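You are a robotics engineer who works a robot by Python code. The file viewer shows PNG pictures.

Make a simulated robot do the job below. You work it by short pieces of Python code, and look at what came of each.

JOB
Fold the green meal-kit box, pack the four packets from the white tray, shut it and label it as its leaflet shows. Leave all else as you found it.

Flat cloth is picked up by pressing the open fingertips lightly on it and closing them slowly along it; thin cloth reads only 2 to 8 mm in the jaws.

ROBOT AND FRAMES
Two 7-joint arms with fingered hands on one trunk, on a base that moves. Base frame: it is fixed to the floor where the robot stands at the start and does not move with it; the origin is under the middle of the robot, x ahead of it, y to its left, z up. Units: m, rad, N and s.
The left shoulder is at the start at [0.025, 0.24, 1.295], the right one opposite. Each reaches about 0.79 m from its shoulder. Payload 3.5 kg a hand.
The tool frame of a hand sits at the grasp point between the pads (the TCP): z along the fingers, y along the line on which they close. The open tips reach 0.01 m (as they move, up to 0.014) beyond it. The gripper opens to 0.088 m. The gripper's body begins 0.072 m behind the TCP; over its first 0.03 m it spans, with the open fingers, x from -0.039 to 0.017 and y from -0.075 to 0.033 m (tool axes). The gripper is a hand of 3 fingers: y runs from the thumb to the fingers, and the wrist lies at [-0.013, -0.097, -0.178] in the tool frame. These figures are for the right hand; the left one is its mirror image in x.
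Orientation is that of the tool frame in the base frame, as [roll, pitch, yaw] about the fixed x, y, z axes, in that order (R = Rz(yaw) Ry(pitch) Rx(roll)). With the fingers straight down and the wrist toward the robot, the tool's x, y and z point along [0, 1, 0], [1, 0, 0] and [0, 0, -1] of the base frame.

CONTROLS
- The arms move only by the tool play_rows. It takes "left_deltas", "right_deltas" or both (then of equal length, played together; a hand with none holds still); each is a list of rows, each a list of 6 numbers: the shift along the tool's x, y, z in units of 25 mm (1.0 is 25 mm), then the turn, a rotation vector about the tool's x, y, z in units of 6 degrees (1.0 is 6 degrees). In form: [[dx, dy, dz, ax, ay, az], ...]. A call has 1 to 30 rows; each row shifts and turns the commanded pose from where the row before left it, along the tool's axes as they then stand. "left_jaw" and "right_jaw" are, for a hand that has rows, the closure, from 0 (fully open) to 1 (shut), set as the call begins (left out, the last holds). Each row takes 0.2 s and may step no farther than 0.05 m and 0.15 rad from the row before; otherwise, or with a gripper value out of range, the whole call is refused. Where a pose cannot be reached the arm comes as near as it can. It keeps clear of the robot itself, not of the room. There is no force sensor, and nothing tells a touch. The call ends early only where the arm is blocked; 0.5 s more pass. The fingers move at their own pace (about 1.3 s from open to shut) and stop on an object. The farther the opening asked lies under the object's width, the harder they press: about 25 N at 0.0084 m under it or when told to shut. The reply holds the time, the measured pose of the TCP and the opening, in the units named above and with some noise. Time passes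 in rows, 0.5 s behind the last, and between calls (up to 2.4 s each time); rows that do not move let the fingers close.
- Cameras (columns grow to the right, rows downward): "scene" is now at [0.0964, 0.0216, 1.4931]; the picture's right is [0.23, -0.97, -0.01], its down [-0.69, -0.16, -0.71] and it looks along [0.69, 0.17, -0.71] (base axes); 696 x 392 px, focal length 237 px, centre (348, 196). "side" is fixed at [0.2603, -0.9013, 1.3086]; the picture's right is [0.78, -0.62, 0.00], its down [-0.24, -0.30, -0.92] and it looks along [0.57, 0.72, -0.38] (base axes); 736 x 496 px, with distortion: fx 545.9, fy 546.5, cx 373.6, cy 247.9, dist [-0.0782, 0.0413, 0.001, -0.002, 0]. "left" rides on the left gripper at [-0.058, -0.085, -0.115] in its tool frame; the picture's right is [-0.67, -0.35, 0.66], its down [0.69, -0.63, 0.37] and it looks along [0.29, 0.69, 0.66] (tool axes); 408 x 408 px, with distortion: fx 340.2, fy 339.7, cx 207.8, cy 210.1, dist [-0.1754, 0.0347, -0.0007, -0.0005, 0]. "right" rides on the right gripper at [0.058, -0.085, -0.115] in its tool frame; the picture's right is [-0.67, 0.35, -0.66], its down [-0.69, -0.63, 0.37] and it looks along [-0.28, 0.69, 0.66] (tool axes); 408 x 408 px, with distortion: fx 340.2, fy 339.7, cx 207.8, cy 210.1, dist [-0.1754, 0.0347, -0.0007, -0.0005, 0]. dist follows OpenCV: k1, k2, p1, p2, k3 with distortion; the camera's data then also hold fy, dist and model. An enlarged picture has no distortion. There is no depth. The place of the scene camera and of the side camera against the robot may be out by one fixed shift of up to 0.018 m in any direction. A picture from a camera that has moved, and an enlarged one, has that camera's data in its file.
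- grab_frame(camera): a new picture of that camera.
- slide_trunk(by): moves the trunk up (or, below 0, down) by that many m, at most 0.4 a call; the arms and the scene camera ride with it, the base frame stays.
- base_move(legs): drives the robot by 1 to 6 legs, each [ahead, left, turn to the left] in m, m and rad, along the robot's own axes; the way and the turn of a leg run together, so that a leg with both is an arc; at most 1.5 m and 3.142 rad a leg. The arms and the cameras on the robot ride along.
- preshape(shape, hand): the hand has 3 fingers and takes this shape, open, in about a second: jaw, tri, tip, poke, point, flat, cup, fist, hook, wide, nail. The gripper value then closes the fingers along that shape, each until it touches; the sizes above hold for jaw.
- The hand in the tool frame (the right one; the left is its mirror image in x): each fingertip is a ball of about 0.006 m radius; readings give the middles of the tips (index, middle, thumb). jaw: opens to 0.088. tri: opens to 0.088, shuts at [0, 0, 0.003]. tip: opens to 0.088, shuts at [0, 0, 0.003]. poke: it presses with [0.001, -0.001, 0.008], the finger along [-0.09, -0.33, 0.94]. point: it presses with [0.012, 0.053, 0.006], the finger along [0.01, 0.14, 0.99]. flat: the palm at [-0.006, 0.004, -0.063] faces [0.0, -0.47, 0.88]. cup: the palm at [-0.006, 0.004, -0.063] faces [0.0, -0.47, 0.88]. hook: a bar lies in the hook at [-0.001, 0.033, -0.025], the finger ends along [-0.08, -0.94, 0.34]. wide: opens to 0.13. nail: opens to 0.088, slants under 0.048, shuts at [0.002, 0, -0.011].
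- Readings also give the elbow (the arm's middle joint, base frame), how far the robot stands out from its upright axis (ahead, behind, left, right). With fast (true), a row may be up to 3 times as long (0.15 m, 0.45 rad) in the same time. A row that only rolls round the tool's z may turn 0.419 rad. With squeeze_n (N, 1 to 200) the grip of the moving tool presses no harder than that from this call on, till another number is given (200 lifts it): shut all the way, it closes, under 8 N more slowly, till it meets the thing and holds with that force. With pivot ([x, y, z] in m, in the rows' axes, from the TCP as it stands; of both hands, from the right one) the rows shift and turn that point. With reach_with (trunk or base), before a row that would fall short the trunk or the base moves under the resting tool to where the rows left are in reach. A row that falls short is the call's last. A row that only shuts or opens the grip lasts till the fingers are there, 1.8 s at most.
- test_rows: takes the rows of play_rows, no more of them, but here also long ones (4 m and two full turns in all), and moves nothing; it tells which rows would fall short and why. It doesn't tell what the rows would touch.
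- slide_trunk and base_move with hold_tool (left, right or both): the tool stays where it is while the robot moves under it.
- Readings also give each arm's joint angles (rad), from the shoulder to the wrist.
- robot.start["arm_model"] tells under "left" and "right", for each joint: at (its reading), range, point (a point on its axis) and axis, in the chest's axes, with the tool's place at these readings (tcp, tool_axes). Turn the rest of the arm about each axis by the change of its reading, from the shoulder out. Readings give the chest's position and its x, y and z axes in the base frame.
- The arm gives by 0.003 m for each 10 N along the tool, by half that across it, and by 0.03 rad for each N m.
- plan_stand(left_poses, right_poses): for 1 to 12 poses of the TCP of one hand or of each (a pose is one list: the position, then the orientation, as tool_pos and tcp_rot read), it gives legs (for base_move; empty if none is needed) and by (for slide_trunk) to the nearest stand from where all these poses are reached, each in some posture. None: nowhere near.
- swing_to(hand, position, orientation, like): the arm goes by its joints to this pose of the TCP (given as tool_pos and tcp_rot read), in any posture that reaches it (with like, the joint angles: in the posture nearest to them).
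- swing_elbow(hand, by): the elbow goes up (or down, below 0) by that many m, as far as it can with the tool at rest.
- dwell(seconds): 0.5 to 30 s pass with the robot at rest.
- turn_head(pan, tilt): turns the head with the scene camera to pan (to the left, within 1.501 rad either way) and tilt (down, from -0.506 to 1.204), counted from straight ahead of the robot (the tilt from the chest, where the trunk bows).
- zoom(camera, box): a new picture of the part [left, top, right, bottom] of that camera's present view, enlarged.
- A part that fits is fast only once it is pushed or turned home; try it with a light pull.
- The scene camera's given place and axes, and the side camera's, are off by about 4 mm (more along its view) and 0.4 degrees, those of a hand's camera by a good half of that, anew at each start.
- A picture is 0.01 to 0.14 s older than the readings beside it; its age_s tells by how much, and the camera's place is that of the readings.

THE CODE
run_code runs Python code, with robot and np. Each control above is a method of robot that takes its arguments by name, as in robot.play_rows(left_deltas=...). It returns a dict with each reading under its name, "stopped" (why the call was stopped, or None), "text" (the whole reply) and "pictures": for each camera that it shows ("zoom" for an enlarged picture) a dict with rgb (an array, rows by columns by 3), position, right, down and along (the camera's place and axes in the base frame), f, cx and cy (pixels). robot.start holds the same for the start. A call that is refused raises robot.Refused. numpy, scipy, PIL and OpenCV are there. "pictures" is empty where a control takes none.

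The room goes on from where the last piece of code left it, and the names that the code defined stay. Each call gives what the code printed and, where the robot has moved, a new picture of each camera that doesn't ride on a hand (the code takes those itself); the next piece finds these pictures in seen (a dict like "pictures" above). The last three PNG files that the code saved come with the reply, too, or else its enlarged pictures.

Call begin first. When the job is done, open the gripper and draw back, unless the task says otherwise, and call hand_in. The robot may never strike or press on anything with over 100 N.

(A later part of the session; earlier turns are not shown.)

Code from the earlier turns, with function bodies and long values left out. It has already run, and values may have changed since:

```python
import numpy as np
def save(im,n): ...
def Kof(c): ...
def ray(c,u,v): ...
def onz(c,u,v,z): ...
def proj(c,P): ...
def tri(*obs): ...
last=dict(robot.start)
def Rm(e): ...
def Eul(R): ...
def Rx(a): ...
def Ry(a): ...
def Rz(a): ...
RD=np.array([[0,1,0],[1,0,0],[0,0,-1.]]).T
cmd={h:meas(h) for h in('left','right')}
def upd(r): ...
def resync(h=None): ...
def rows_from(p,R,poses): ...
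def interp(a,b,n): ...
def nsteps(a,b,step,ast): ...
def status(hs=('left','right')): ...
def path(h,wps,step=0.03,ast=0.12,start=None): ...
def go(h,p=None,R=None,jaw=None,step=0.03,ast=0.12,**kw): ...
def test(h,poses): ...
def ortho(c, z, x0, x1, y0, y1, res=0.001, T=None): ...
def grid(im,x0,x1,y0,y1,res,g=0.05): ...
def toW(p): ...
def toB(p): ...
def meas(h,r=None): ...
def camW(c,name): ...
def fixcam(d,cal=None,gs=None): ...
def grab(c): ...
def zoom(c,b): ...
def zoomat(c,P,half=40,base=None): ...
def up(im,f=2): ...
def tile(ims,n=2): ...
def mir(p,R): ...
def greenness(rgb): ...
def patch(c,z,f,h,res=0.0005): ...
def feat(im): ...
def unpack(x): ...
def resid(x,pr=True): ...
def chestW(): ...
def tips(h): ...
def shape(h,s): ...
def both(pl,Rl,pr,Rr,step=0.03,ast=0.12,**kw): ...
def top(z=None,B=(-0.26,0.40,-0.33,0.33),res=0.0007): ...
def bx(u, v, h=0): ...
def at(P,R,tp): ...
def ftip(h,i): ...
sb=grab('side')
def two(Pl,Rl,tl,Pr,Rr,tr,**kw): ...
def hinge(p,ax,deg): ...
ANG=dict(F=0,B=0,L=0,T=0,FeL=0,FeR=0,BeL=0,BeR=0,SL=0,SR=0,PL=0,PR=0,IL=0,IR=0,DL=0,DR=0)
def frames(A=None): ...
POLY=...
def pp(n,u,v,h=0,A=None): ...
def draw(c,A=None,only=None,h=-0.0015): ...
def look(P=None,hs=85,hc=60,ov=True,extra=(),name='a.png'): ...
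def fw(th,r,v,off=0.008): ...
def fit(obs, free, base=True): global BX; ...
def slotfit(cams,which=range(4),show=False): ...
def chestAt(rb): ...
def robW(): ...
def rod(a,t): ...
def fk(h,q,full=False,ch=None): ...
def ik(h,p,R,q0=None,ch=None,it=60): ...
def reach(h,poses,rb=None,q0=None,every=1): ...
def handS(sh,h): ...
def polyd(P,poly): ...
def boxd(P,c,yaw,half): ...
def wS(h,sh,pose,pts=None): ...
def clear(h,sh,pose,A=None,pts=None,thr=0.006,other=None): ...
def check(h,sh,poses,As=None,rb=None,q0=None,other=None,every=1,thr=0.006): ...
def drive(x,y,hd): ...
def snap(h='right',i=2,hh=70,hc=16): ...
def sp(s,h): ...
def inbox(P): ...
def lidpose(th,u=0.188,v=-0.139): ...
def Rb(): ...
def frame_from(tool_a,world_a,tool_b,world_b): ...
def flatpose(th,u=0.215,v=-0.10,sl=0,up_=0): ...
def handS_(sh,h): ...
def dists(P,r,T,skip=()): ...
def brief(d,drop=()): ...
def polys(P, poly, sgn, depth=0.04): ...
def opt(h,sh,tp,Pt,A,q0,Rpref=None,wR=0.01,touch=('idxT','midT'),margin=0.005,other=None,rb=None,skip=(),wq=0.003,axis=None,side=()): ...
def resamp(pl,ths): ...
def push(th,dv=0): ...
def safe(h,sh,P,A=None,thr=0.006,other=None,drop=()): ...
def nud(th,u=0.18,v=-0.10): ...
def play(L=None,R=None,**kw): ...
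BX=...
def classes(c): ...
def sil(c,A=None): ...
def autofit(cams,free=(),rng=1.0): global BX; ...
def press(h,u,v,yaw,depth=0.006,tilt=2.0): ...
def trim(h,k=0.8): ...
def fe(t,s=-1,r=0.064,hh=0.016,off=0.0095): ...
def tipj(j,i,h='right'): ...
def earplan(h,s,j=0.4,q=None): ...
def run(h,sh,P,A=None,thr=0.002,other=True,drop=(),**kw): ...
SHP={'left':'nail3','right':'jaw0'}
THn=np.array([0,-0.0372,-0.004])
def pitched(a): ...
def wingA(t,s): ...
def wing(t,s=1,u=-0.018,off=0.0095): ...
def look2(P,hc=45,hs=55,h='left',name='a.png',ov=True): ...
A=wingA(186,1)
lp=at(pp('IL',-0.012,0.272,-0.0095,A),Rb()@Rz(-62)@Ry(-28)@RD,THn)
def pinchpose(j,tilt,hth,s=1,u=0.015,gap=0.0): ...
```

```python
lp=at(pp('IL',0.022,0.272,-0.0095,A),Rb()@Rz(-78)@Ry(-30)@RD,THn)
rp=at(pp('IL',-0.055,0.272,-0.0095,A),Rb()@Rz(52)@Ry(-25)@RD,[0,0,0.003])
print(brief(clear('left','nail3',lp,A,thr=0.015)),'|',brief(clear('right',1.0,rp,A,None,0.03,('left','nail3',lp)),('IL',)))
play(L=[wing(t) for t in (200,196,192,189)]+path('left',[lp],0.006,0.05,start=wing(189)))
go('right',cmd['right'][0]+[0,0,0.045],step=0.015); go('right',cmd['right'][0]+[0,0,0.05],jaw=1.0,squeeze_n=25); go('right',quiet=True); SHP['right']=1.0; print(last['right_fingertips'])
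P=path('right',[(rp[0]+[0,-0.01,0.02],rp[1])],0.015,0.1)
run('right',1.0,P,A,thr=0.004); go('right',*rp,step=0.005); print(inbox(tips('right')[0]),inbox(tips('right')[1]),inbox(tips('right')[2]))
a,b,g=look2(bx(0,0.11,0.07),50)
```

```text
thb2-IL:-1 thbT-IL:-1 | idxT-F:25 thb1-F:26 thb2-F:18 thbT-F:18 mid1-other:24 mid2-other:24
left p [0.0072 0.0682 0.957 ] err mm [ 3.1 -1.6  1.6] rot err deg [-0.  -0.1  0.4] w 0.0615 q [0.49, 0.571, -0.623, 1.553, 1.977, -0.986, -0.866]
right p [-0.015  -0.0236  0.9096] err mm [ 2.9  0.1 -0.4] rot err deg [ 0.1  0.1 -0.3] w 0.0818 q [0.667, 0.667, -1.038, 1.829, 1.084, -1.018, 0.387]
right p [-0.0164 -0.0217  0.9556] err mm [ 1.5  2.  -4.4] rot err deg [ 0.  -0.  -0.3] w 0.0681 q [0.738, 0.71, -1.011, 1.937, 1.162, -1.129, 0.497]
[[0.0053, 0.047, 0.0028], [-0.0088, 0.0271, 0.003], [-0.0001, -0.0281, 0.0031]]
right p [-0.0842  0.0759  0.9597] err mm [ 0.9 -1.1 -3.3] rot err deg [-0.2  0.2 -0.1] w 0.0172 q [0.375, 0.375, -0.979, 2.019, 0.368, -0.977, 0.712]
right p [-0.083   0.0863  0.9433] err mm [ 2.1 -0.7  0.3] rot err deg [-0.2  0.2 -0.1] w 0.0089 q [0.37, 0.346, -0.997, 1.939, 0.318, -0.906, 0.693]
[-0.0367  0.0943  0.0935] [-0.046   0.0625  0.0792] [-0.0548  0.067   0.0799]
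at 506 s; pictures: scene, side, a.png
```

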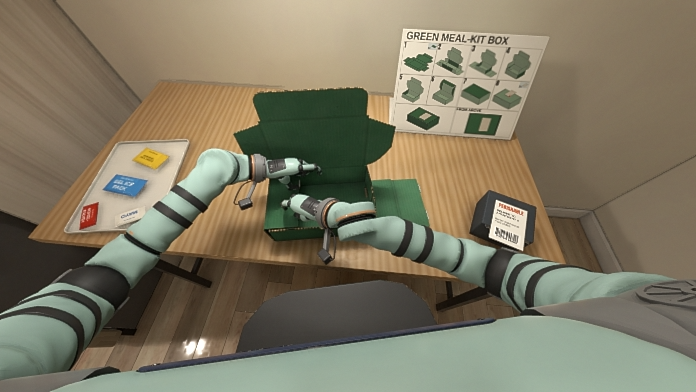

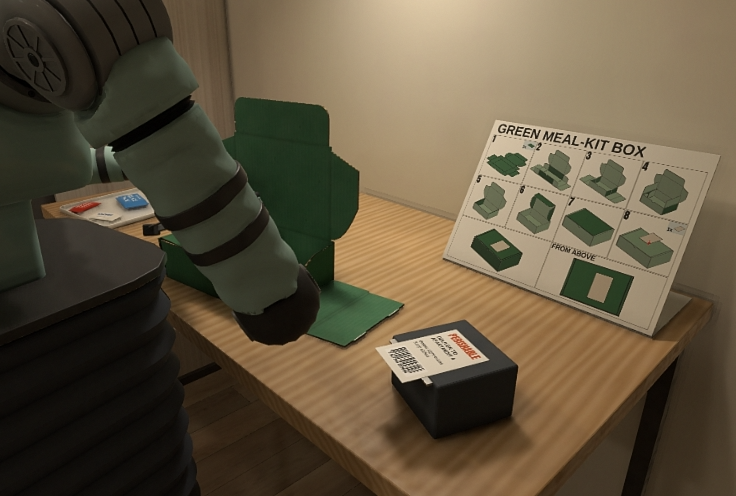

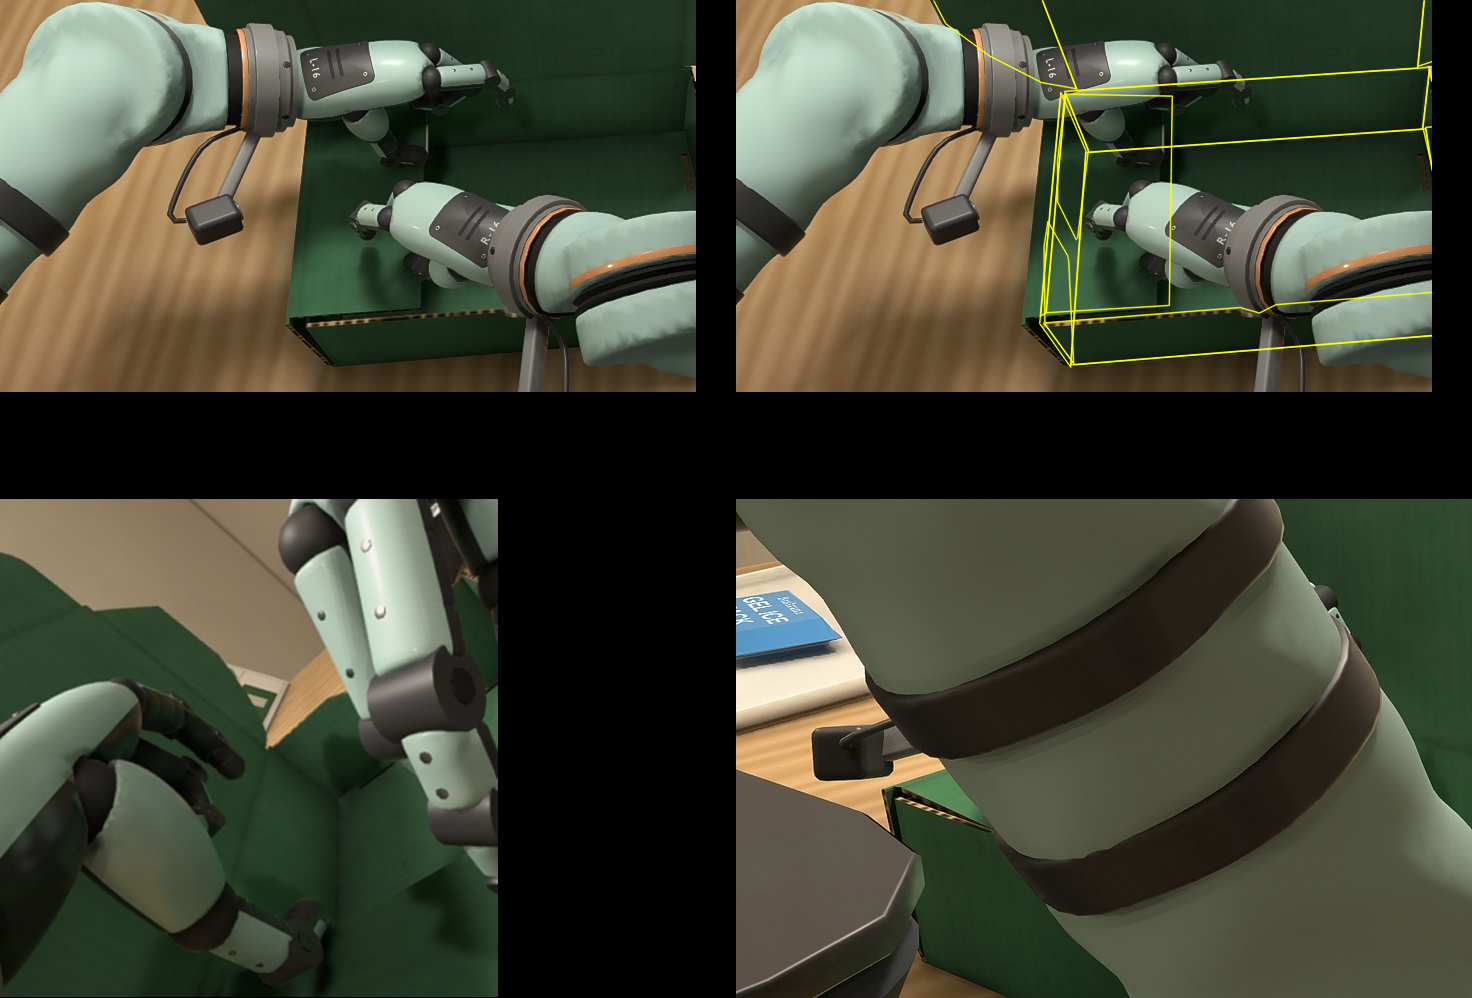

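```python
import inspect
status()
print(inbox(tips('left')),inbox(tips('right')))
P=bx(0,0.1,0.07)
a=zoomat('side',P,70,sb); b=zoomat('scene',P,55); gl=grab('left'); gr=grab('right')
save(tile([a['rgb'],b['rgb'],up(gl['rgb'],1.22),up(gr['rgb'],1.22)]),'a.png')
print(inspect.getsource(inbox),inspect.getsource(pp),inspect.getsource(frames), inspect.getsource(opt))
print({k:v for k,v in POLY.items()})
```

```text
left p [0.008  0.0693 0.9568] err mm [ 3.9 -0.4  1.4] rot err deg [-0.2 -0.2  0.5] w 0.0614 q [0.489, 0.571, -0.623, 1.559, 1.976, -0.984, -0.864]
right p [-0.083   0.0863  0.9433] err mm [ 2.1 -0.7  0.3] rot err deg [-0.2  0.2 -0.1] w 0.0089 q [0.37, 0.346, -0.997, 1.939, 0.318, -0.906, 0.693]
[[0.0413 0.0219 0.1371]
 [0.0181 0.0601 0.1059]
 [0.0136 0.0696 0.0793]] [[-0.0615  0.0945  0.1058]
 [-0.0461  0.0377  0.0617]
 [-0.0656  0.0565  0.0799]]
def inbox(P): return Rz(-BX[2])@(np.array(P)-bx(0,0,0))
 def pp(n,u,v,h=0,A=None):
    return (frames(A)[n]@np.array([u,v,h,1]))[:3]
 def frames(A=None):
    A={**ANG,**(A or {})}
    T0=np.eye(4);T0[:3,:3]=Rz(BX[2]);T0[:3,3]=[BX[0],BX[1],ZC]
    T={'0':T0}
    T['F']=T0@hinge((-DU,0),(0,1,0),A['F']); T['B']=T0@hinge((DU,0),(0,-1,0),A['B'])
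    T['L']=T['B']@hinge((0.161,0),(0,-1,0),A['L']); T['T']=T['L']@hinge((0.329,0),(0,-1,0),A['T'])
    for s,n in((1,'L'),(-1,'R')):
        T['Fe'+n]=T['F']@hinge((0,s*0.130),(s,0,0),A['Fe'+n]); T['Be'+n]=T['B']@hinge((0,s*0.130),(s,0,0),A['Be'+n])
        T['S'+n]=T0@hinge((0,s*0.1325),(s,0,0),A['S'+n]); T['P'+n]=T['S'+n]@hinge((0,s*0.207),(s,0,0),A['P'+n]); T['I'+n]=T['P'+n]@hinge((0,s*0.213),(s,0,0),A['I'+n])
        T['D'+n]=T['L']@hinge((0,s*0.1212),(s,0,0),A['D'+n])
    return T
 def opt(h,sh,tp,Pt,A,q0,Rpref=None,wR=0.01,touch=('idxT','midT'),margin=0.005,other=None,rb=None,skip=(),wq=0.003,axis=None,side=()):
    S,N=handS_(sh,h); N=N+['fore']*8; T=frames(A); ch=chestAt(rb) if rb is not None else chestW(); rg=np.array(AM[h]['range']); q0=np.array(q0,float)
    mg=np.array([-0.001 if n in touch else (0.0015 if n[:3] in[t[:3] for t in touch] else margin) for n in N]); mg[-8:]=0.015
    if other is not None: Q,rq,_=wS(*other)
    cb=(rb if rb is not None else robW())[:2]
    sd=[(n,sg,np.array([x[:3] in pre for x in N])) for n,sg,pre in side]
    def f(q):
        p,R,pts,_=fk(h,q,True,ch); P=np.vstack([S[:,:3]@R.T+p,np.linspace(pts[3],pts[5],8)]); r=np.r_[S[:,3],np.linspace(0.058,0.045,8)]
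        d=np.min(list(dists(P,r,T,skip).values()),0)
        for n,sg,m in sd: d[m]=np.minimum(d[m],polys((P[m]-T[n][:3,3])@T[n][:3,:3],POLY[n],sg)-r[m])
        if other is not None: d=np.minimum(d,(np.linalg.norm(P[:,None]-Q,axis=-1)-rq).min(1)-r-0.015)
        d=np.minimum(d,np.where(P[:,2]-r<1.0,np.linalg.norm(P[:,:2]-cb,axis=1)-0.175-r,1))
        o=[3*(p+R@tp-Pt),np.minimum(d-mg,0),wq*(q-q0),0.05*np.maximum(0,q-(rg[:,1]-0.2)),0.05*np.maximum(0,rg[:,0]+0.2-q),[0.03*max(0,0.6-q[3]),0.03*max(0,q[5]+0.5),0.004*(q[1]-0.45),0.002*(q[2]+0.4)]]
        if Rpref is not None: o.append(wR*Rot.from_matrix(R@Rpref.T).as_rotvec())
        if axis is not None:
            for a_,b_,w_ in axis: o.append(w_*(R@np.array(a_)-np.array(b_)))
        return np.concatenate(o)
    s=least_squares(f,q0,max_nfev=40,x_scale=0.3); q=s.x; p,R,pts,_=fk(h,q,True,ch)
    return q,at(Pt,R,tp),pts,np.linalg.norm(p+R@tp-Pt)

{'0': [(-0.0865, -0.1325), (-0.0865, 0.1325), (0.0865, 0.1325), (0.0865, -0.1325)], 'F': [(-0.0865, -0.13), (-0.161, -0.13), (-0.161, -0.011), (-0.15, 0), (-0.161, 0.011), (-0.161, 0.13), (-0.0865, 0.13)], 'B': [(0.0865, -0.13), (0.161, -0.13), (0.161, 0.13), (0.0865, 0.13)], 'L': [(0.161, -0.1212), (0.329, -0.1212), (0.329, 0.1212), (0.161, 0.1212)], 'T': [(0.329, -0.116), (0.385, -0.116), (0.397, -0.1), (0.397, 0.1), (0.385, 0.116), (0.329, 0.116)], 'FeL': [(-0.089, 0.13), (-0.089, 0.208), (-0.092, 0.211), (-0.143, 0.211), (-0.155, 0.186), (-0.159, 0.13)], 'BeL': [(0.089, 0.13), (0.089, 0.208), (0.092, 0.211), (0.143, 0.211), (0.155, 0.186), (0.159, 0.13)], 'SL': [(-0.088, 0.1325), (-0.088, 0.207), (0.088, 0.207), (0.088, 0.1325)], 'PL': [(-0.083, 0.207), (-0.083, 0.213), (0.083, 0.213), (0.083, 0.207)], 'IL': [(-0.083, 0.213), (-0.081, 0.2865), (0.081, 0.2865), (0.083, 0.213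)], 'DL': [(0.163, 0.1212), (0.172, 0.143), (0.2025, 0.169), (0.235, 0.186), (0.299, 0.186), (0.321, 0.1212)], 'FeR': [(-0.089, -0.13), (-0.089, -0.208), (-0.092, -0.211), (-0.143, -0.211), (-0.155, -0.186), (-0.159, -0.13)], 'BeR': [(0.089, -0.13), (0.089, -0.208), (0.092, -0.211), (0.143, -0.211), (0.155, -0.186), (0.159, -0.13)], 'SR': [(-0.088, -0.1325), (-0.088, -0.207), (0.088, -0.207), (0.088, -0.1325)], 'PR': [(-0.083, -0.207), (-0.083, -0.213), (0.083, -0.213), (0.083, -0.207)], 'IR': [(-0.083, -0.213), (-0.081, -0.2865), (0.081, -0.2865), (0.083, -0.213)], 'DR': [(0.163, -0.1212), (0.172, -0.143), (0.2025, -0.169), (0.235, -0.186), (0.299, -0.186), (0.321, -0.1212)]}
at 506 s; pictures: a.png
```

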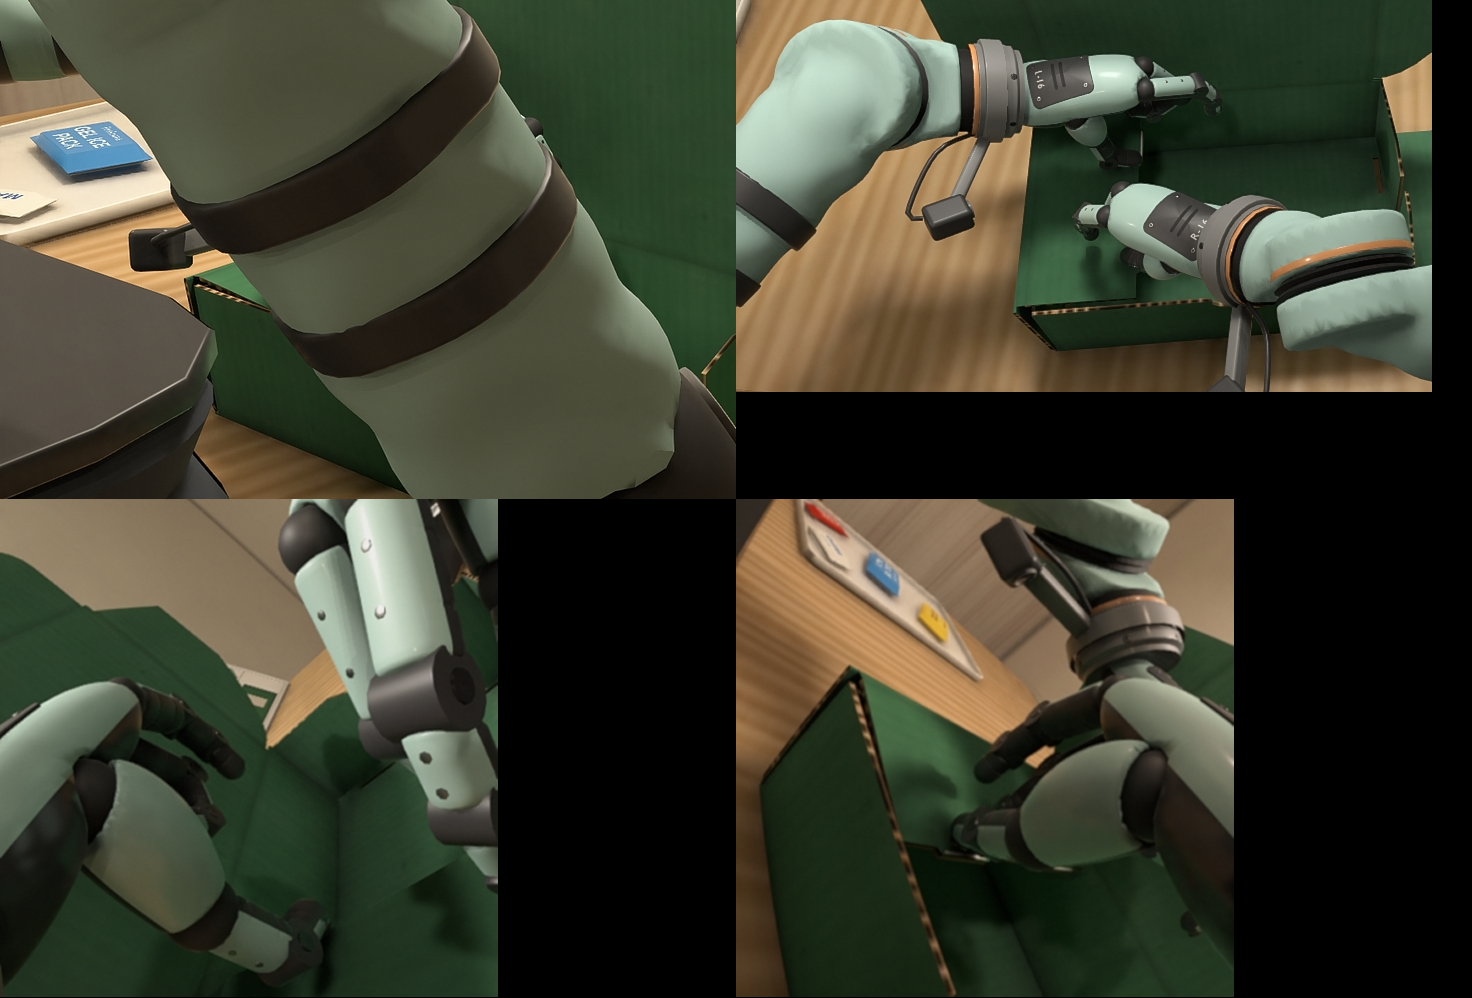

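```python
def ib(P):
    P=np.atleast_2d(P); return np.round((P-bx(0,0,0))@Rz(BX[2]),4)
print(ib(tips('left')));print(ib(tips('right')))
A={'SL':83,'PL':50,'IL':50}
print(ib(pp('IL',0,0.2865,0,A)),ib(pp('IL',0,0.213,0,A)))
b=zoomat('scene',bx(-0.02,0.09,0.07),35)
save(tile([b['rgb'],draw(b,A),up(draw(gr,A),1.2),up(draw(gl,A),1.2)]),'a.png')
```

```text
[[0.0389 0.0044 0.1166]
 [0.0355 0.0577 0.1281]
 [0.0255 0.0661 0.0793]]
[[-0.0367  0.0943  0.0935]
 [-0.046   0.0625  0.0792]
 [-0.0548  0.067   0.0799]]
[[-0.      0.0642  0.0715]] [[-0.      0.1376  0.0753]]
at 506 s; pictures: a.png
```

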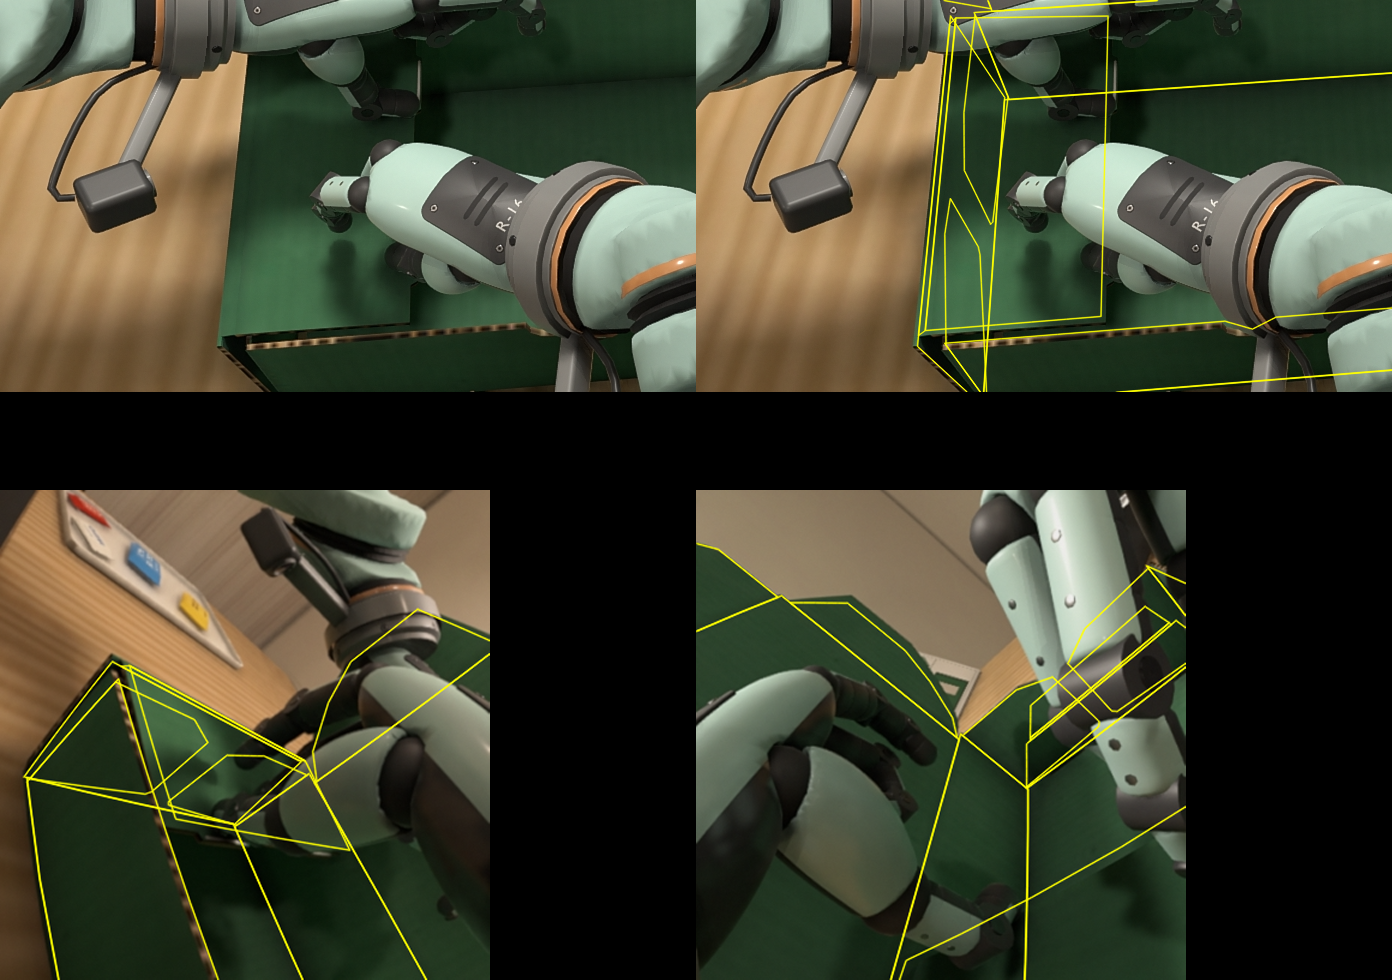

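```python
ANG.update(SL=84,PL=50,IL=50)
p0,R0=cmd['right']; ev=Rb()@np.array([0,1,0.]); eu=Rb()@np.array([1,0,0.]); ez=np.array([0,0,1.])
P=path('right',[(p0+0.004*ez,None),(p0+0.004*ez+0.016*ev,None),(p0+0.000*ez+0.016*ev,None)],step=0.005)
print(SHP)
safe('right',SHP['right'],P,None,0.002,('left',SHP['left'],cmd['left']))
```

```text
{'left': 'nail3', 'right': 1.0}
  0 [ 0.4  0.3 -1.   1.9  0.3 -0.9  0.7]  thbT-IL:0
  1 [ 0.4  0.3 -1.   1.9  0.3 -0.9  0.7]  thbT-IL:0
  2 [ 0.4  0.3 -1.   1.9  0.3 -0.9  0.7]  thbT-IL:-1
  3 [ 0.4  0.3 -1.   1.9  0.3 -0.9  0.7]  thbT-IL:-1
  4 [ 0.4  0.3 -1.   1.9  0.3 -0.9  0.7]  thbT-IL:-1
  5 [ 0.4  0.3 -1.   1.9  0.3 -0.9  0.7]  idxT-IL:0 midT-IL:0 thbT-IL:-5
at 506 s; pictures: none, as the robot has not moved
```

```python
play(R=P,quiet=True)
print(ib(tips('left')));print(ib(tips('right')))
b=zoomat('scene',bx(-0.02,0.09,0.07),35); gr=grab('right'); gl=grab('left')
save(tile([b['rgb'],draw(b),up(gr['rgb'],1.2),up(gl['rgb'],1.2)]),'a.png')
```

```text
[[0.0382 0.0039 0.116 ]
 [0.0349 0.0572 0.1275]
 [0.0249 0.0656 0.0787]]
[[-0.0563  0.085   0.0786]
 [-0.0473  0.0723  0.0792]
 [-0.0479  0.0863  0.0854]]
at 508 s; pictures: scene, side, a.png
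```

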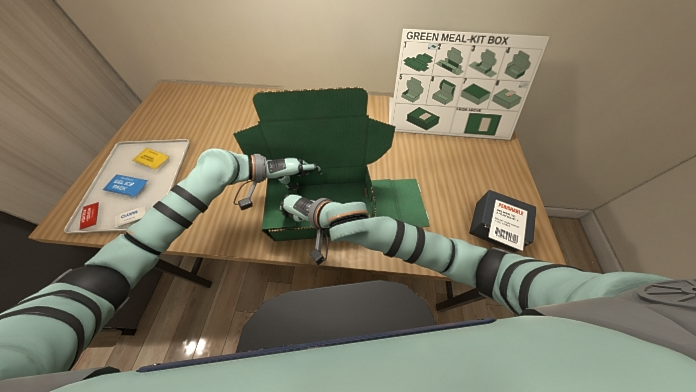

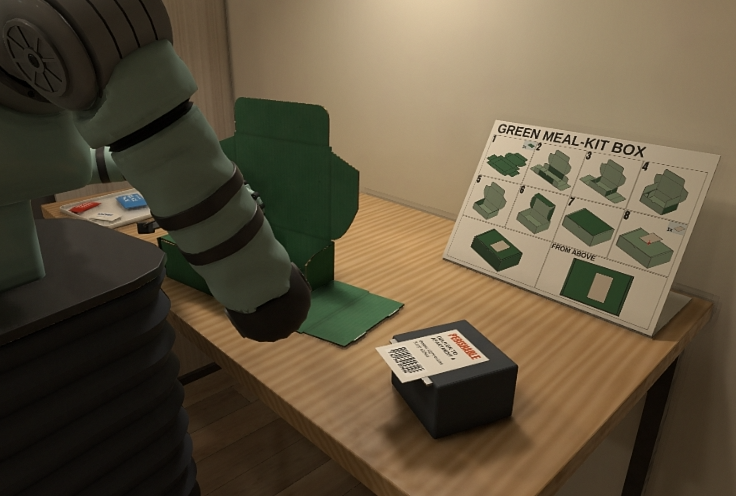

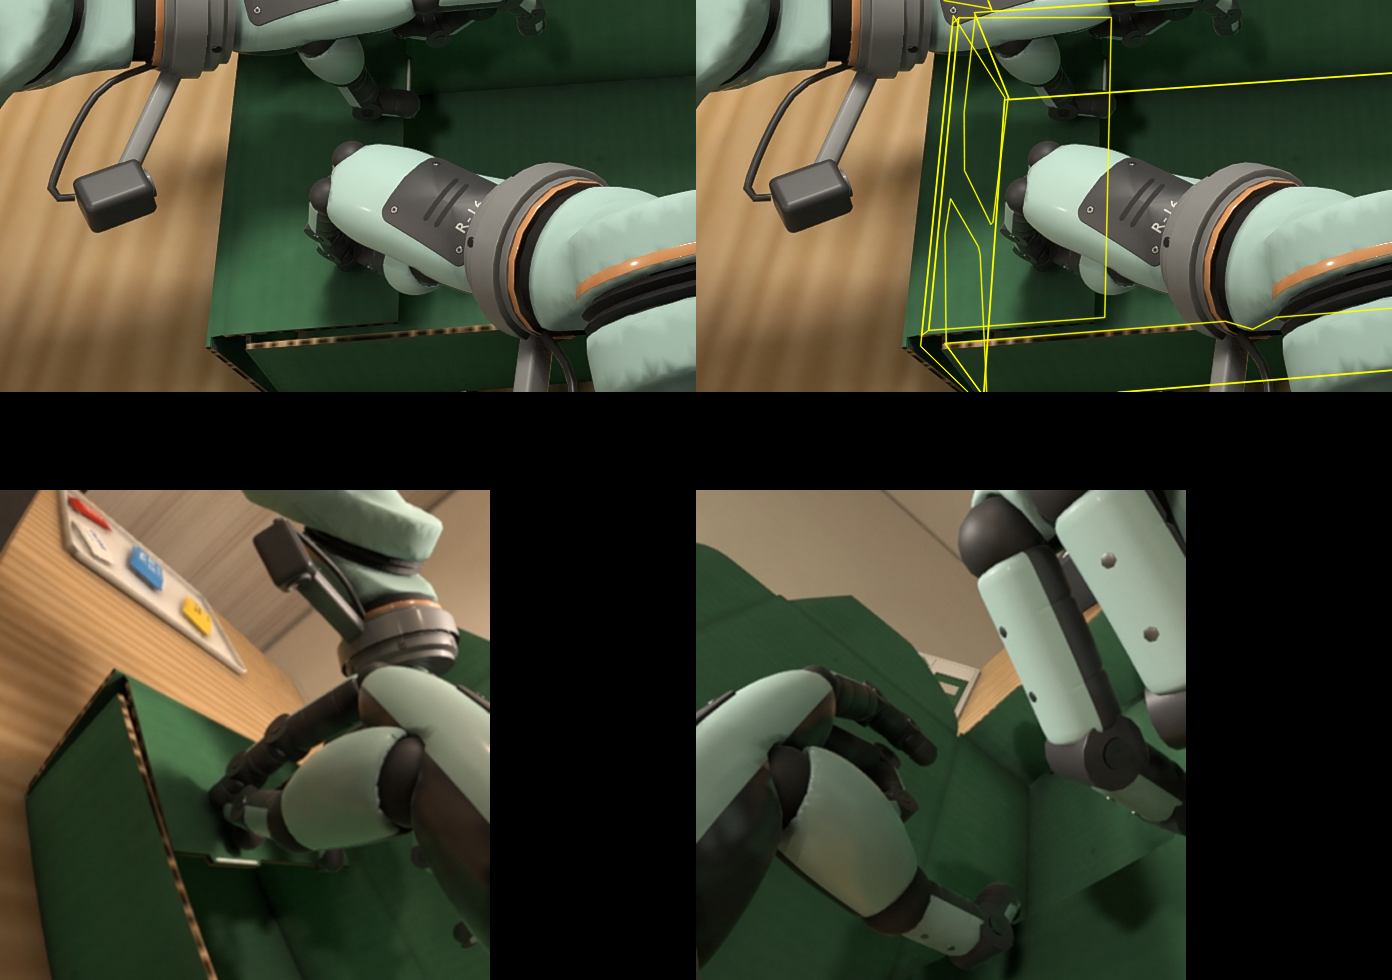

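```python
ANG.update(SL=80.5,PL=52,IL=52)
print(ib(pp('IL',0,0.2865,0)),ib(pp('IL',0,0.213,0)),ib(pp('SL',0,0.207,0)))
for j,t,hh,g in [(0.0,22,0.056,0.012),(0.15,22,0.052,0.01),(0.15,22,0.052,0.004),(0.2,15,0.05,0),(0.3,8,0.045,0),(0.5,3,0.04,0),(0.7,0,0.035,0),(0.88,0,0.03,0)]:
    ps=pinchpose(j,t,hh,gap=g)
    print(j,t,ib([ps[0]+ps[1]@tipj(j,i,'left') for i in range(3)]).tolist())
    q,e,pts=ik('left',*ps); print('   ',np.round(q,2),round(e,4),clear('left',j,ps,None,pts,0.004,('right',1.0,cmd['right'])))
```

```text
[[-0.      0.0676  0.0691]] [[-0.      0.1409  0.0749]] [[-0.      0.1433  0.0722]]
0.0 22 [[0.0181, 0.0617, 0.0922], [0.0321, 0.0617, 0.0916], [0.015, 0.154, 0.056]]
    [ 0.49  0.69 -0.6   1.5   2.13 -1.24 -0.92] 0.0001 {'thb2-SL': 0, 'thbT-SL': 0, 'thb2-PL': 0, 'thbT-PL': 0}
0.15 22 [[0.017, 0.0717, 0.0835], [0.031, 0.0718, 0.083], [0.015, 0.152, 0.052]]
    [ 0.49  0.69 -0.6   1.48  2.14 -1.25 -0.94] 0.0002 {'thb2-SL': 1, 'thbT-SL': 1, 'thb2-PL': 1, 'thbT-PL': 1, 'midT-IL': 4}
0.15 22 [[0.017, 0.0657, 0.0835], [0.031, 0.0658, 0.083], [0.015, 0.146, 0.052]]
    [ 0.49  0.68 -0.6   1.48  2.12 -1.24 -0.93] 0.0001 {'thb2-SL': -5, 'thbT-SL': -5, 'thb2-PL': -3, 'thbT-PL': -3, 'thb2-IL': -1, 'thbT-IL': 3}
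0.2 15 [[0.0169, 0.0626, 0.0704], [0.031, 0.0629, 0.0698], [0.015, 0.142, 0.05]]
    [ 0.53  0.68 -0.65  1.52  1.98 -1.24 -0.8 ] 0.0002 {'thb2-BeL': 2, 'thbT-BeL': 1, 'thb2-SL': -7, 'thbT-SL': -8, 'thb2-PL': -9, 'thbT-PL': -1, 'idx2-IL': 3, 'idxT-IL': -3, 'midT-IL': -3, 'thb2-IL': -6, 'thbT-IL': 3}
0.3 8 [[0.0163, 0.0693, 0.0545], [0.0304, 0.0697, 0.0539], [0.015, 0.142, 0.045]]
    [ 0.57  0.68 -0.7   1.53  1.86 -1.27 -0.68] 0.0 {'thb2-BeL': 0, 'thbT-BeL': 0, 'thb2-SL': -7, 'thbT-SL': -8, 'thb1-PL': 1, 'thb2-PL': -6, 'idx2-IL': -6, 'idxT-IL': -4, 'mid2-IL': -4, 'midT-IL': -2, 'thb1-IL': 1, 'thb2-IL': -6}
0.5 3 [[0.0149, 0.0858, 0.0424], [0.0289, 0.0865, 0.042], [0.015, 0.142, 0.04]]
    [ 0.59  0.68 -0.73  1.54  1.8  -1.3  -0.61] 0.0 {'thb2-BeL': 1, 'thbT-BeL': 1, 'thb1-SL': 0, 'thb2-SL': -8, 'thbT-SL': -8, 'thb1-PL': -4, 'thb2-PL': -9, 'idx1-IL': -4, 'idx2-IL': -7, 'mid1-IL': -4, 'mid2-IL': -6, 'thb1-IL': -4, 'thb2-IL': -5}
0.7 0 [[0.0134, 0.1029, 0.0347], [0.0274, 0.1038, 0.0344], [0.015, 0.142, 0.035]]
    [ 0.59  0.68 -0.75  1.53  1.77 -1.32 -0.58] 0.0 {'thb2-BeL': 3, 'thbT-BeL': 1, 'thb1-SL': -4, 'thb2-SL': -7, 'thbT-SL': -6, 'thb1-PL': -5, 'thb2-PL': -6, 'idx1-IL': -5, 'idx2-IL': -5, 'mid1-IL': -6, 'mid2-IL': -3, 'thb1-IL': -4, 'thb2-IL': -2}
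0.88 0 [[0.0121, 0.1183, 0.0299], [0.026, 0.1194, 0.0298], [0.015, 0.142, 0.03]]
    [ 0.58  0.69 -0.74  1.52  1.77 -1.32 -0.61] 0.0 {'thbT-BeL': 1, 'thb1-SL': -3, 'thb2-SL': -3, 'thbT-SL': -4, 'thb1-PL': -3, 'thb2-PL': -1, 'idx1-IL': -8, 'idx2-IL': 1, 'mid1-IL': -6, 'mid2-IL': 4, 'thb1-IL': 1, 'thb2-IL': 3}
at 508 s; pictures: none, as the robot has not moved
```

```python
p0,R0=cmd['left']
go('left',p0+0.012*ez+0.002*ev,step=0.004,quiet=True)
b=zoomat('scene',bx(-0.02,0.09,0.07),35); gr=grab('right'); gl=grab('left')
print(ib(tips('left')));print(ib(tips('right')))
save(tile([b['rgb'],draw(b),up(gr['rgb'],1.2),up(gl['rgb'],1.2)]),'a.png')
```

```text
[[0.0365 0.0056 0.127 ]
 [0.0332 0.0589 0.1385]
 [0.0232 0.0674 0.0897]]
[[-0.0574  0.0855  0.0789]
 [-0.0519  0.0706  0.0791]
 [-0.0502  0.0871  0.086 ]]
at 510 s; pictures: scene, side, a.png
```

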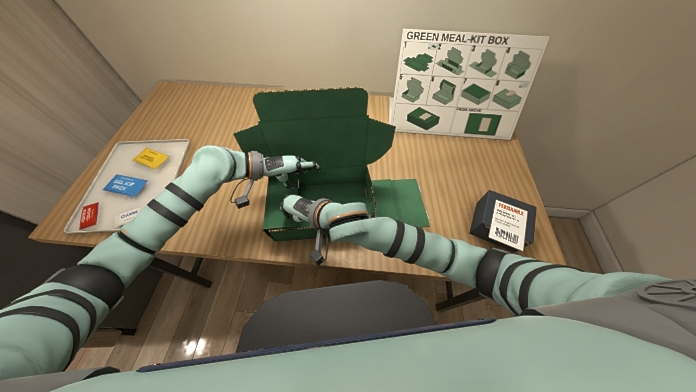

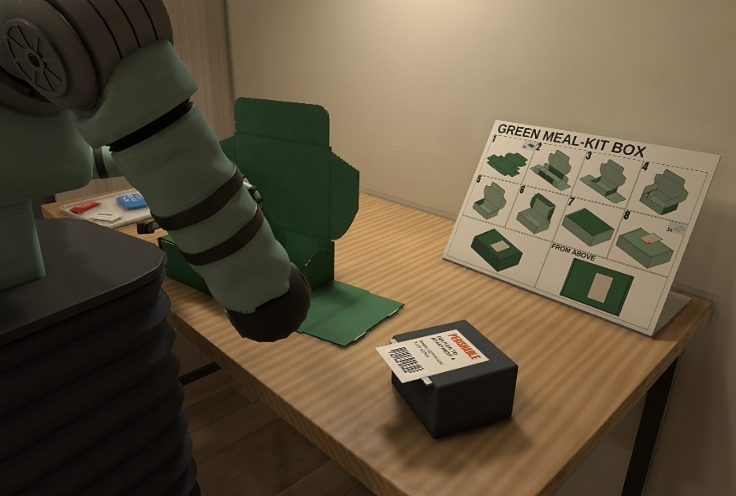

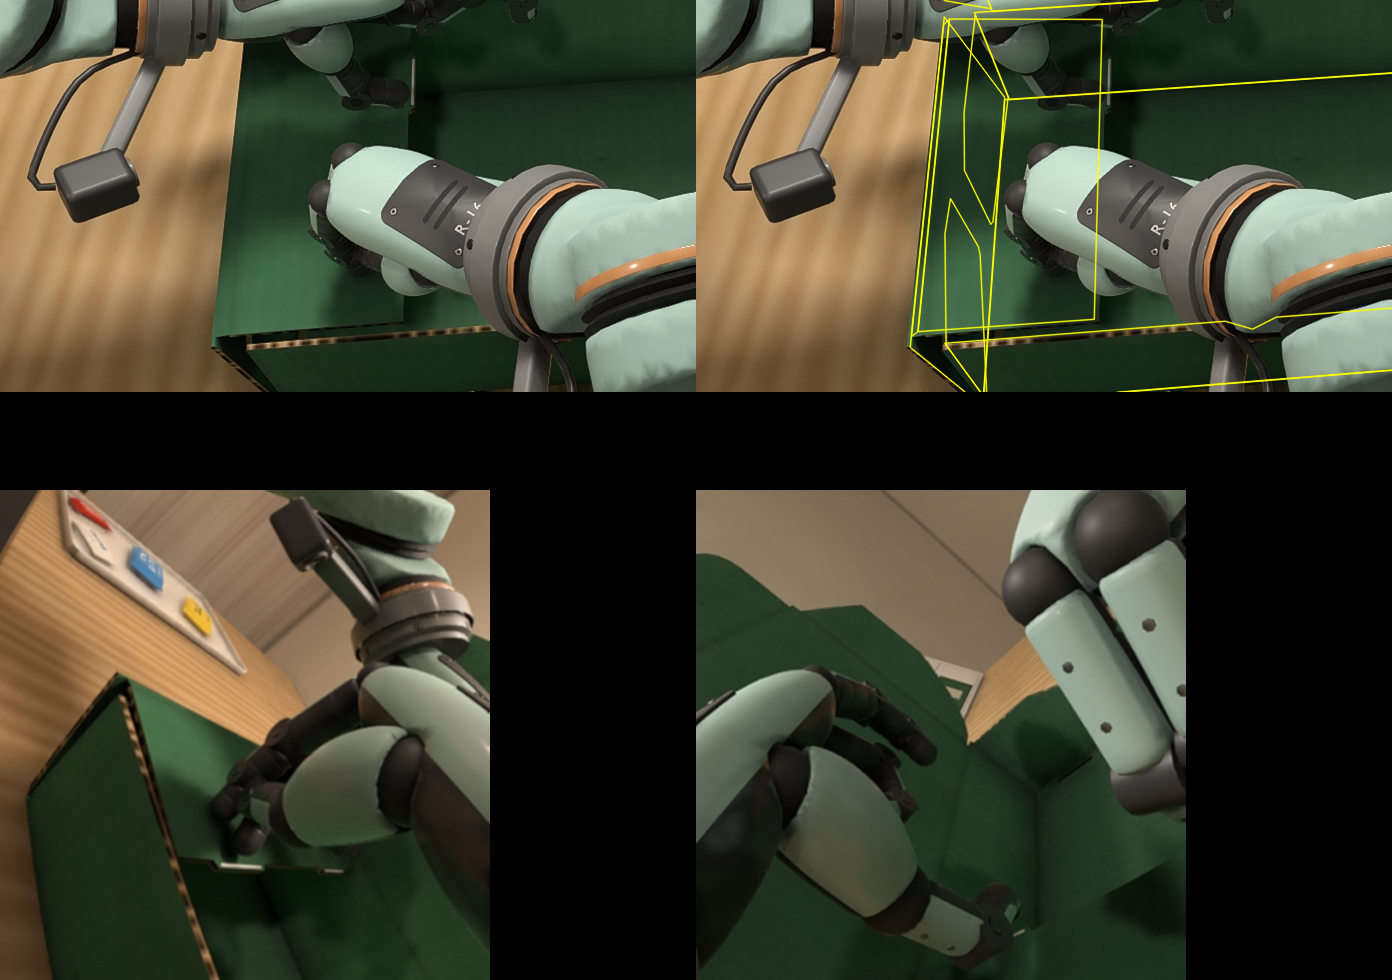

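```python
ANG.update(SL=82.5,PL=50,IL=50)
ps=pinchpose(0.22,24,0.052,gap=0.012)
print(ib([ps[0]+ps[1]@tipj(0.22,i,'left') for i in range(3)]))
hi=(ps[0]+0.05*ez,ps[1])
P=path('left',[(cmd['left'][0]+0.02*ez,None),hi],step=0.02)
run('left','nail3',P,quiet=True,drop=('thb',))
shape('left','jaw'); go('left',jaw=0.22,quiet=True); robot.dwell(seconds=0.8); go('left',quiet=True)
SHP['left']=0.22
print(ib(tips('left')));print(ib(tips('right')))
b=zoomat('scene',bx(-0.02,0.12,0.07),40); gr=grab('right'); gl=grab('left')
save(tile([b['rgb'],draw(b),up(gr['rgb'],1.2),up(gl['rgb'],1.2)]),'a.png')
```

```text
[[0.0164 0.0804 0.0839]
 [0.0305 0.0806 0.0835]
 [0.015  0.154  0.052 ]]
[[0.0201 0.0802 0.1322]
 [0.0333 0.0792 0.133 ]
 [0.0165 0.1529 0.1004]]
[[-0.0574  0.0856  0.0789]
 [-0.0519  0.0708  0.0791]
 [-0.0491  0.0884  0.0852]]
at 515 s; pictures: scene, side, a.png
```

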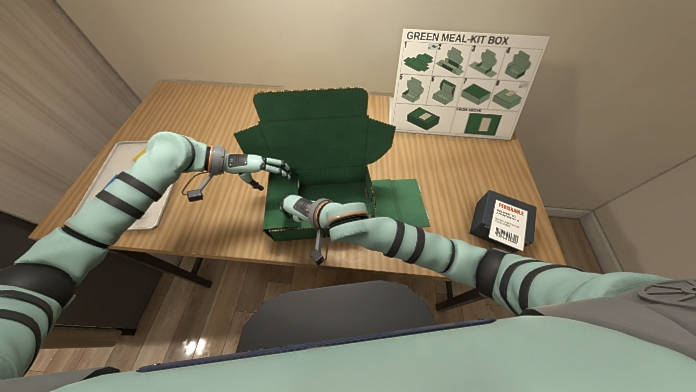

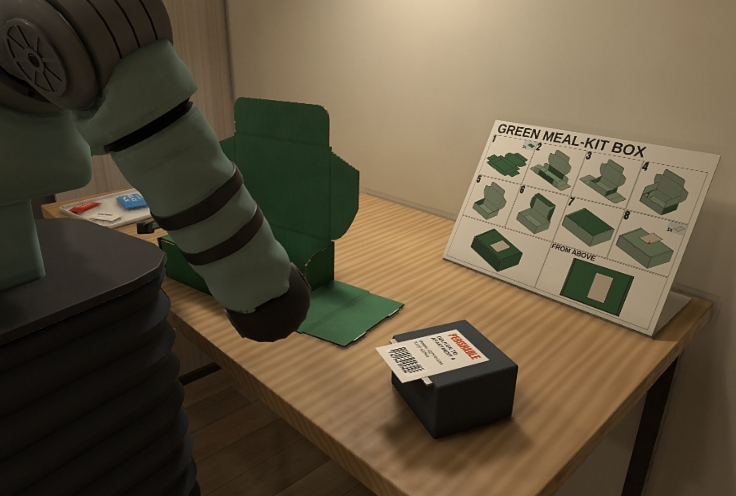

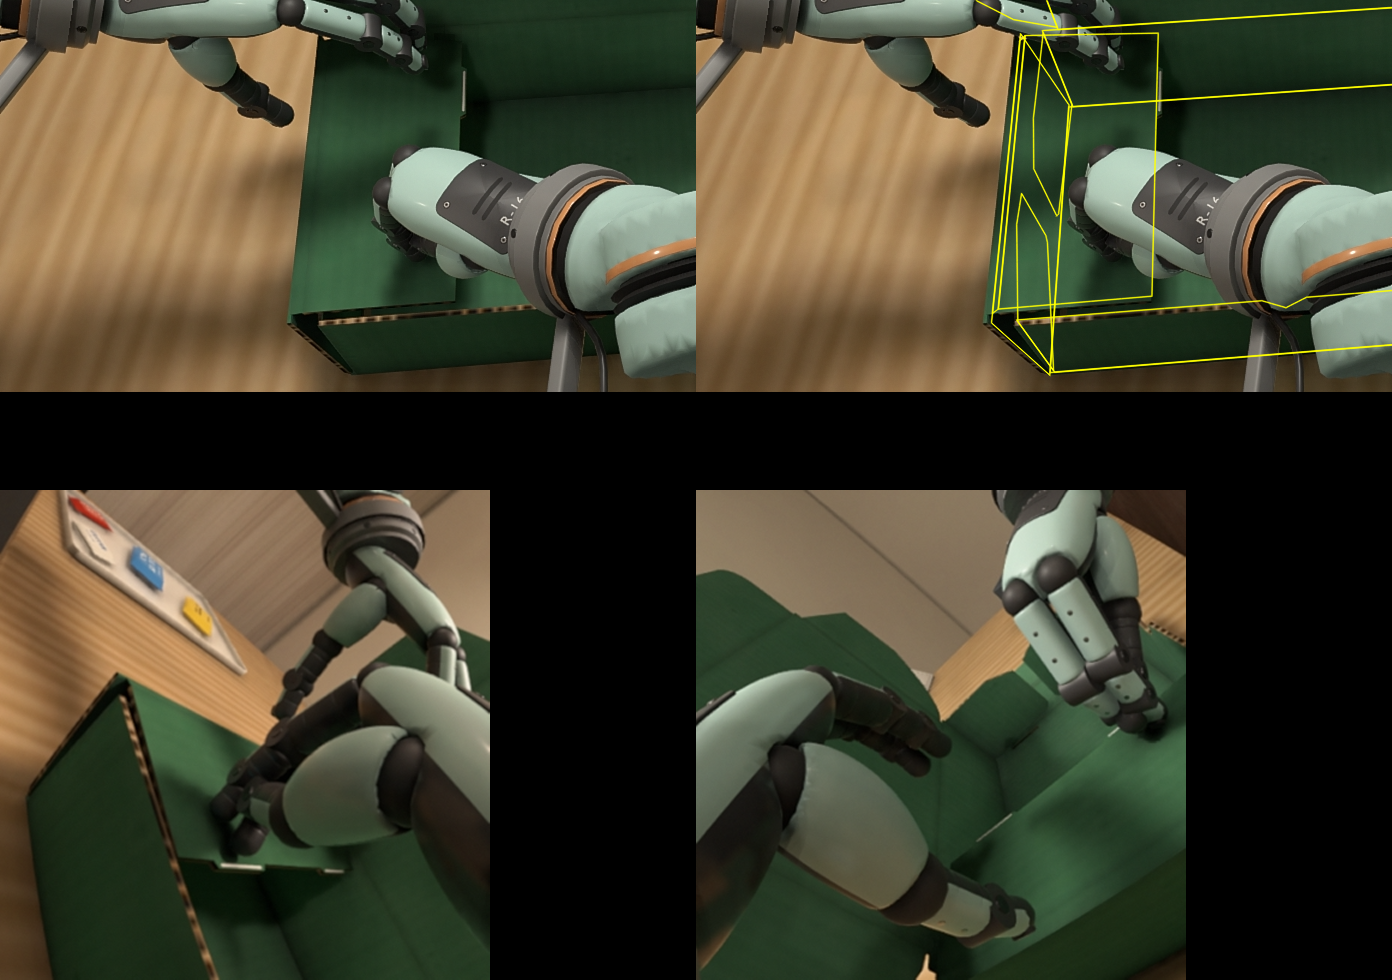

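```python
P=path('left',[(ps[0]+0.025*ez+0.003*ev,None),(ps[0]+0.002*ez+0.002*ev,None),(ps[0]-0.005*ez,None)],step=0.007)
play(L=P,quiet=True)
print(ib(tips('left')))
go('right',cmd['right'][0]+0.015*ez,step=0.005,quiet=True)
print(ib(tips('left')));print(ib(tips('right')))
b=zoomat('scene',bx(-0.02,0.12,0.07),40); gr=grab('right'); gl=grab('left')
save(tile([b['rgb'],draw(b),up(gr['rgb'],1.2),up(gl['rgb'],1.2)]),'a.png')
```

```text
[[0.0173 0.0793 0.0782]
 [0.0306 0.0783 0.079 ]
 [0.0137 0.152  0.0464]]
[[0.0173 0.0793 0.0787]
 [0.0306 0.0783 0.0795]
 [0.0137 0.152  0.0469]]
[[-0.0573  0.0863  0.0926]
 [-0.0518  0.0715  0.0928]
 [-0.049   0.0891  0.0989]]
at 518 s; pictures: scene, side, a.png
```

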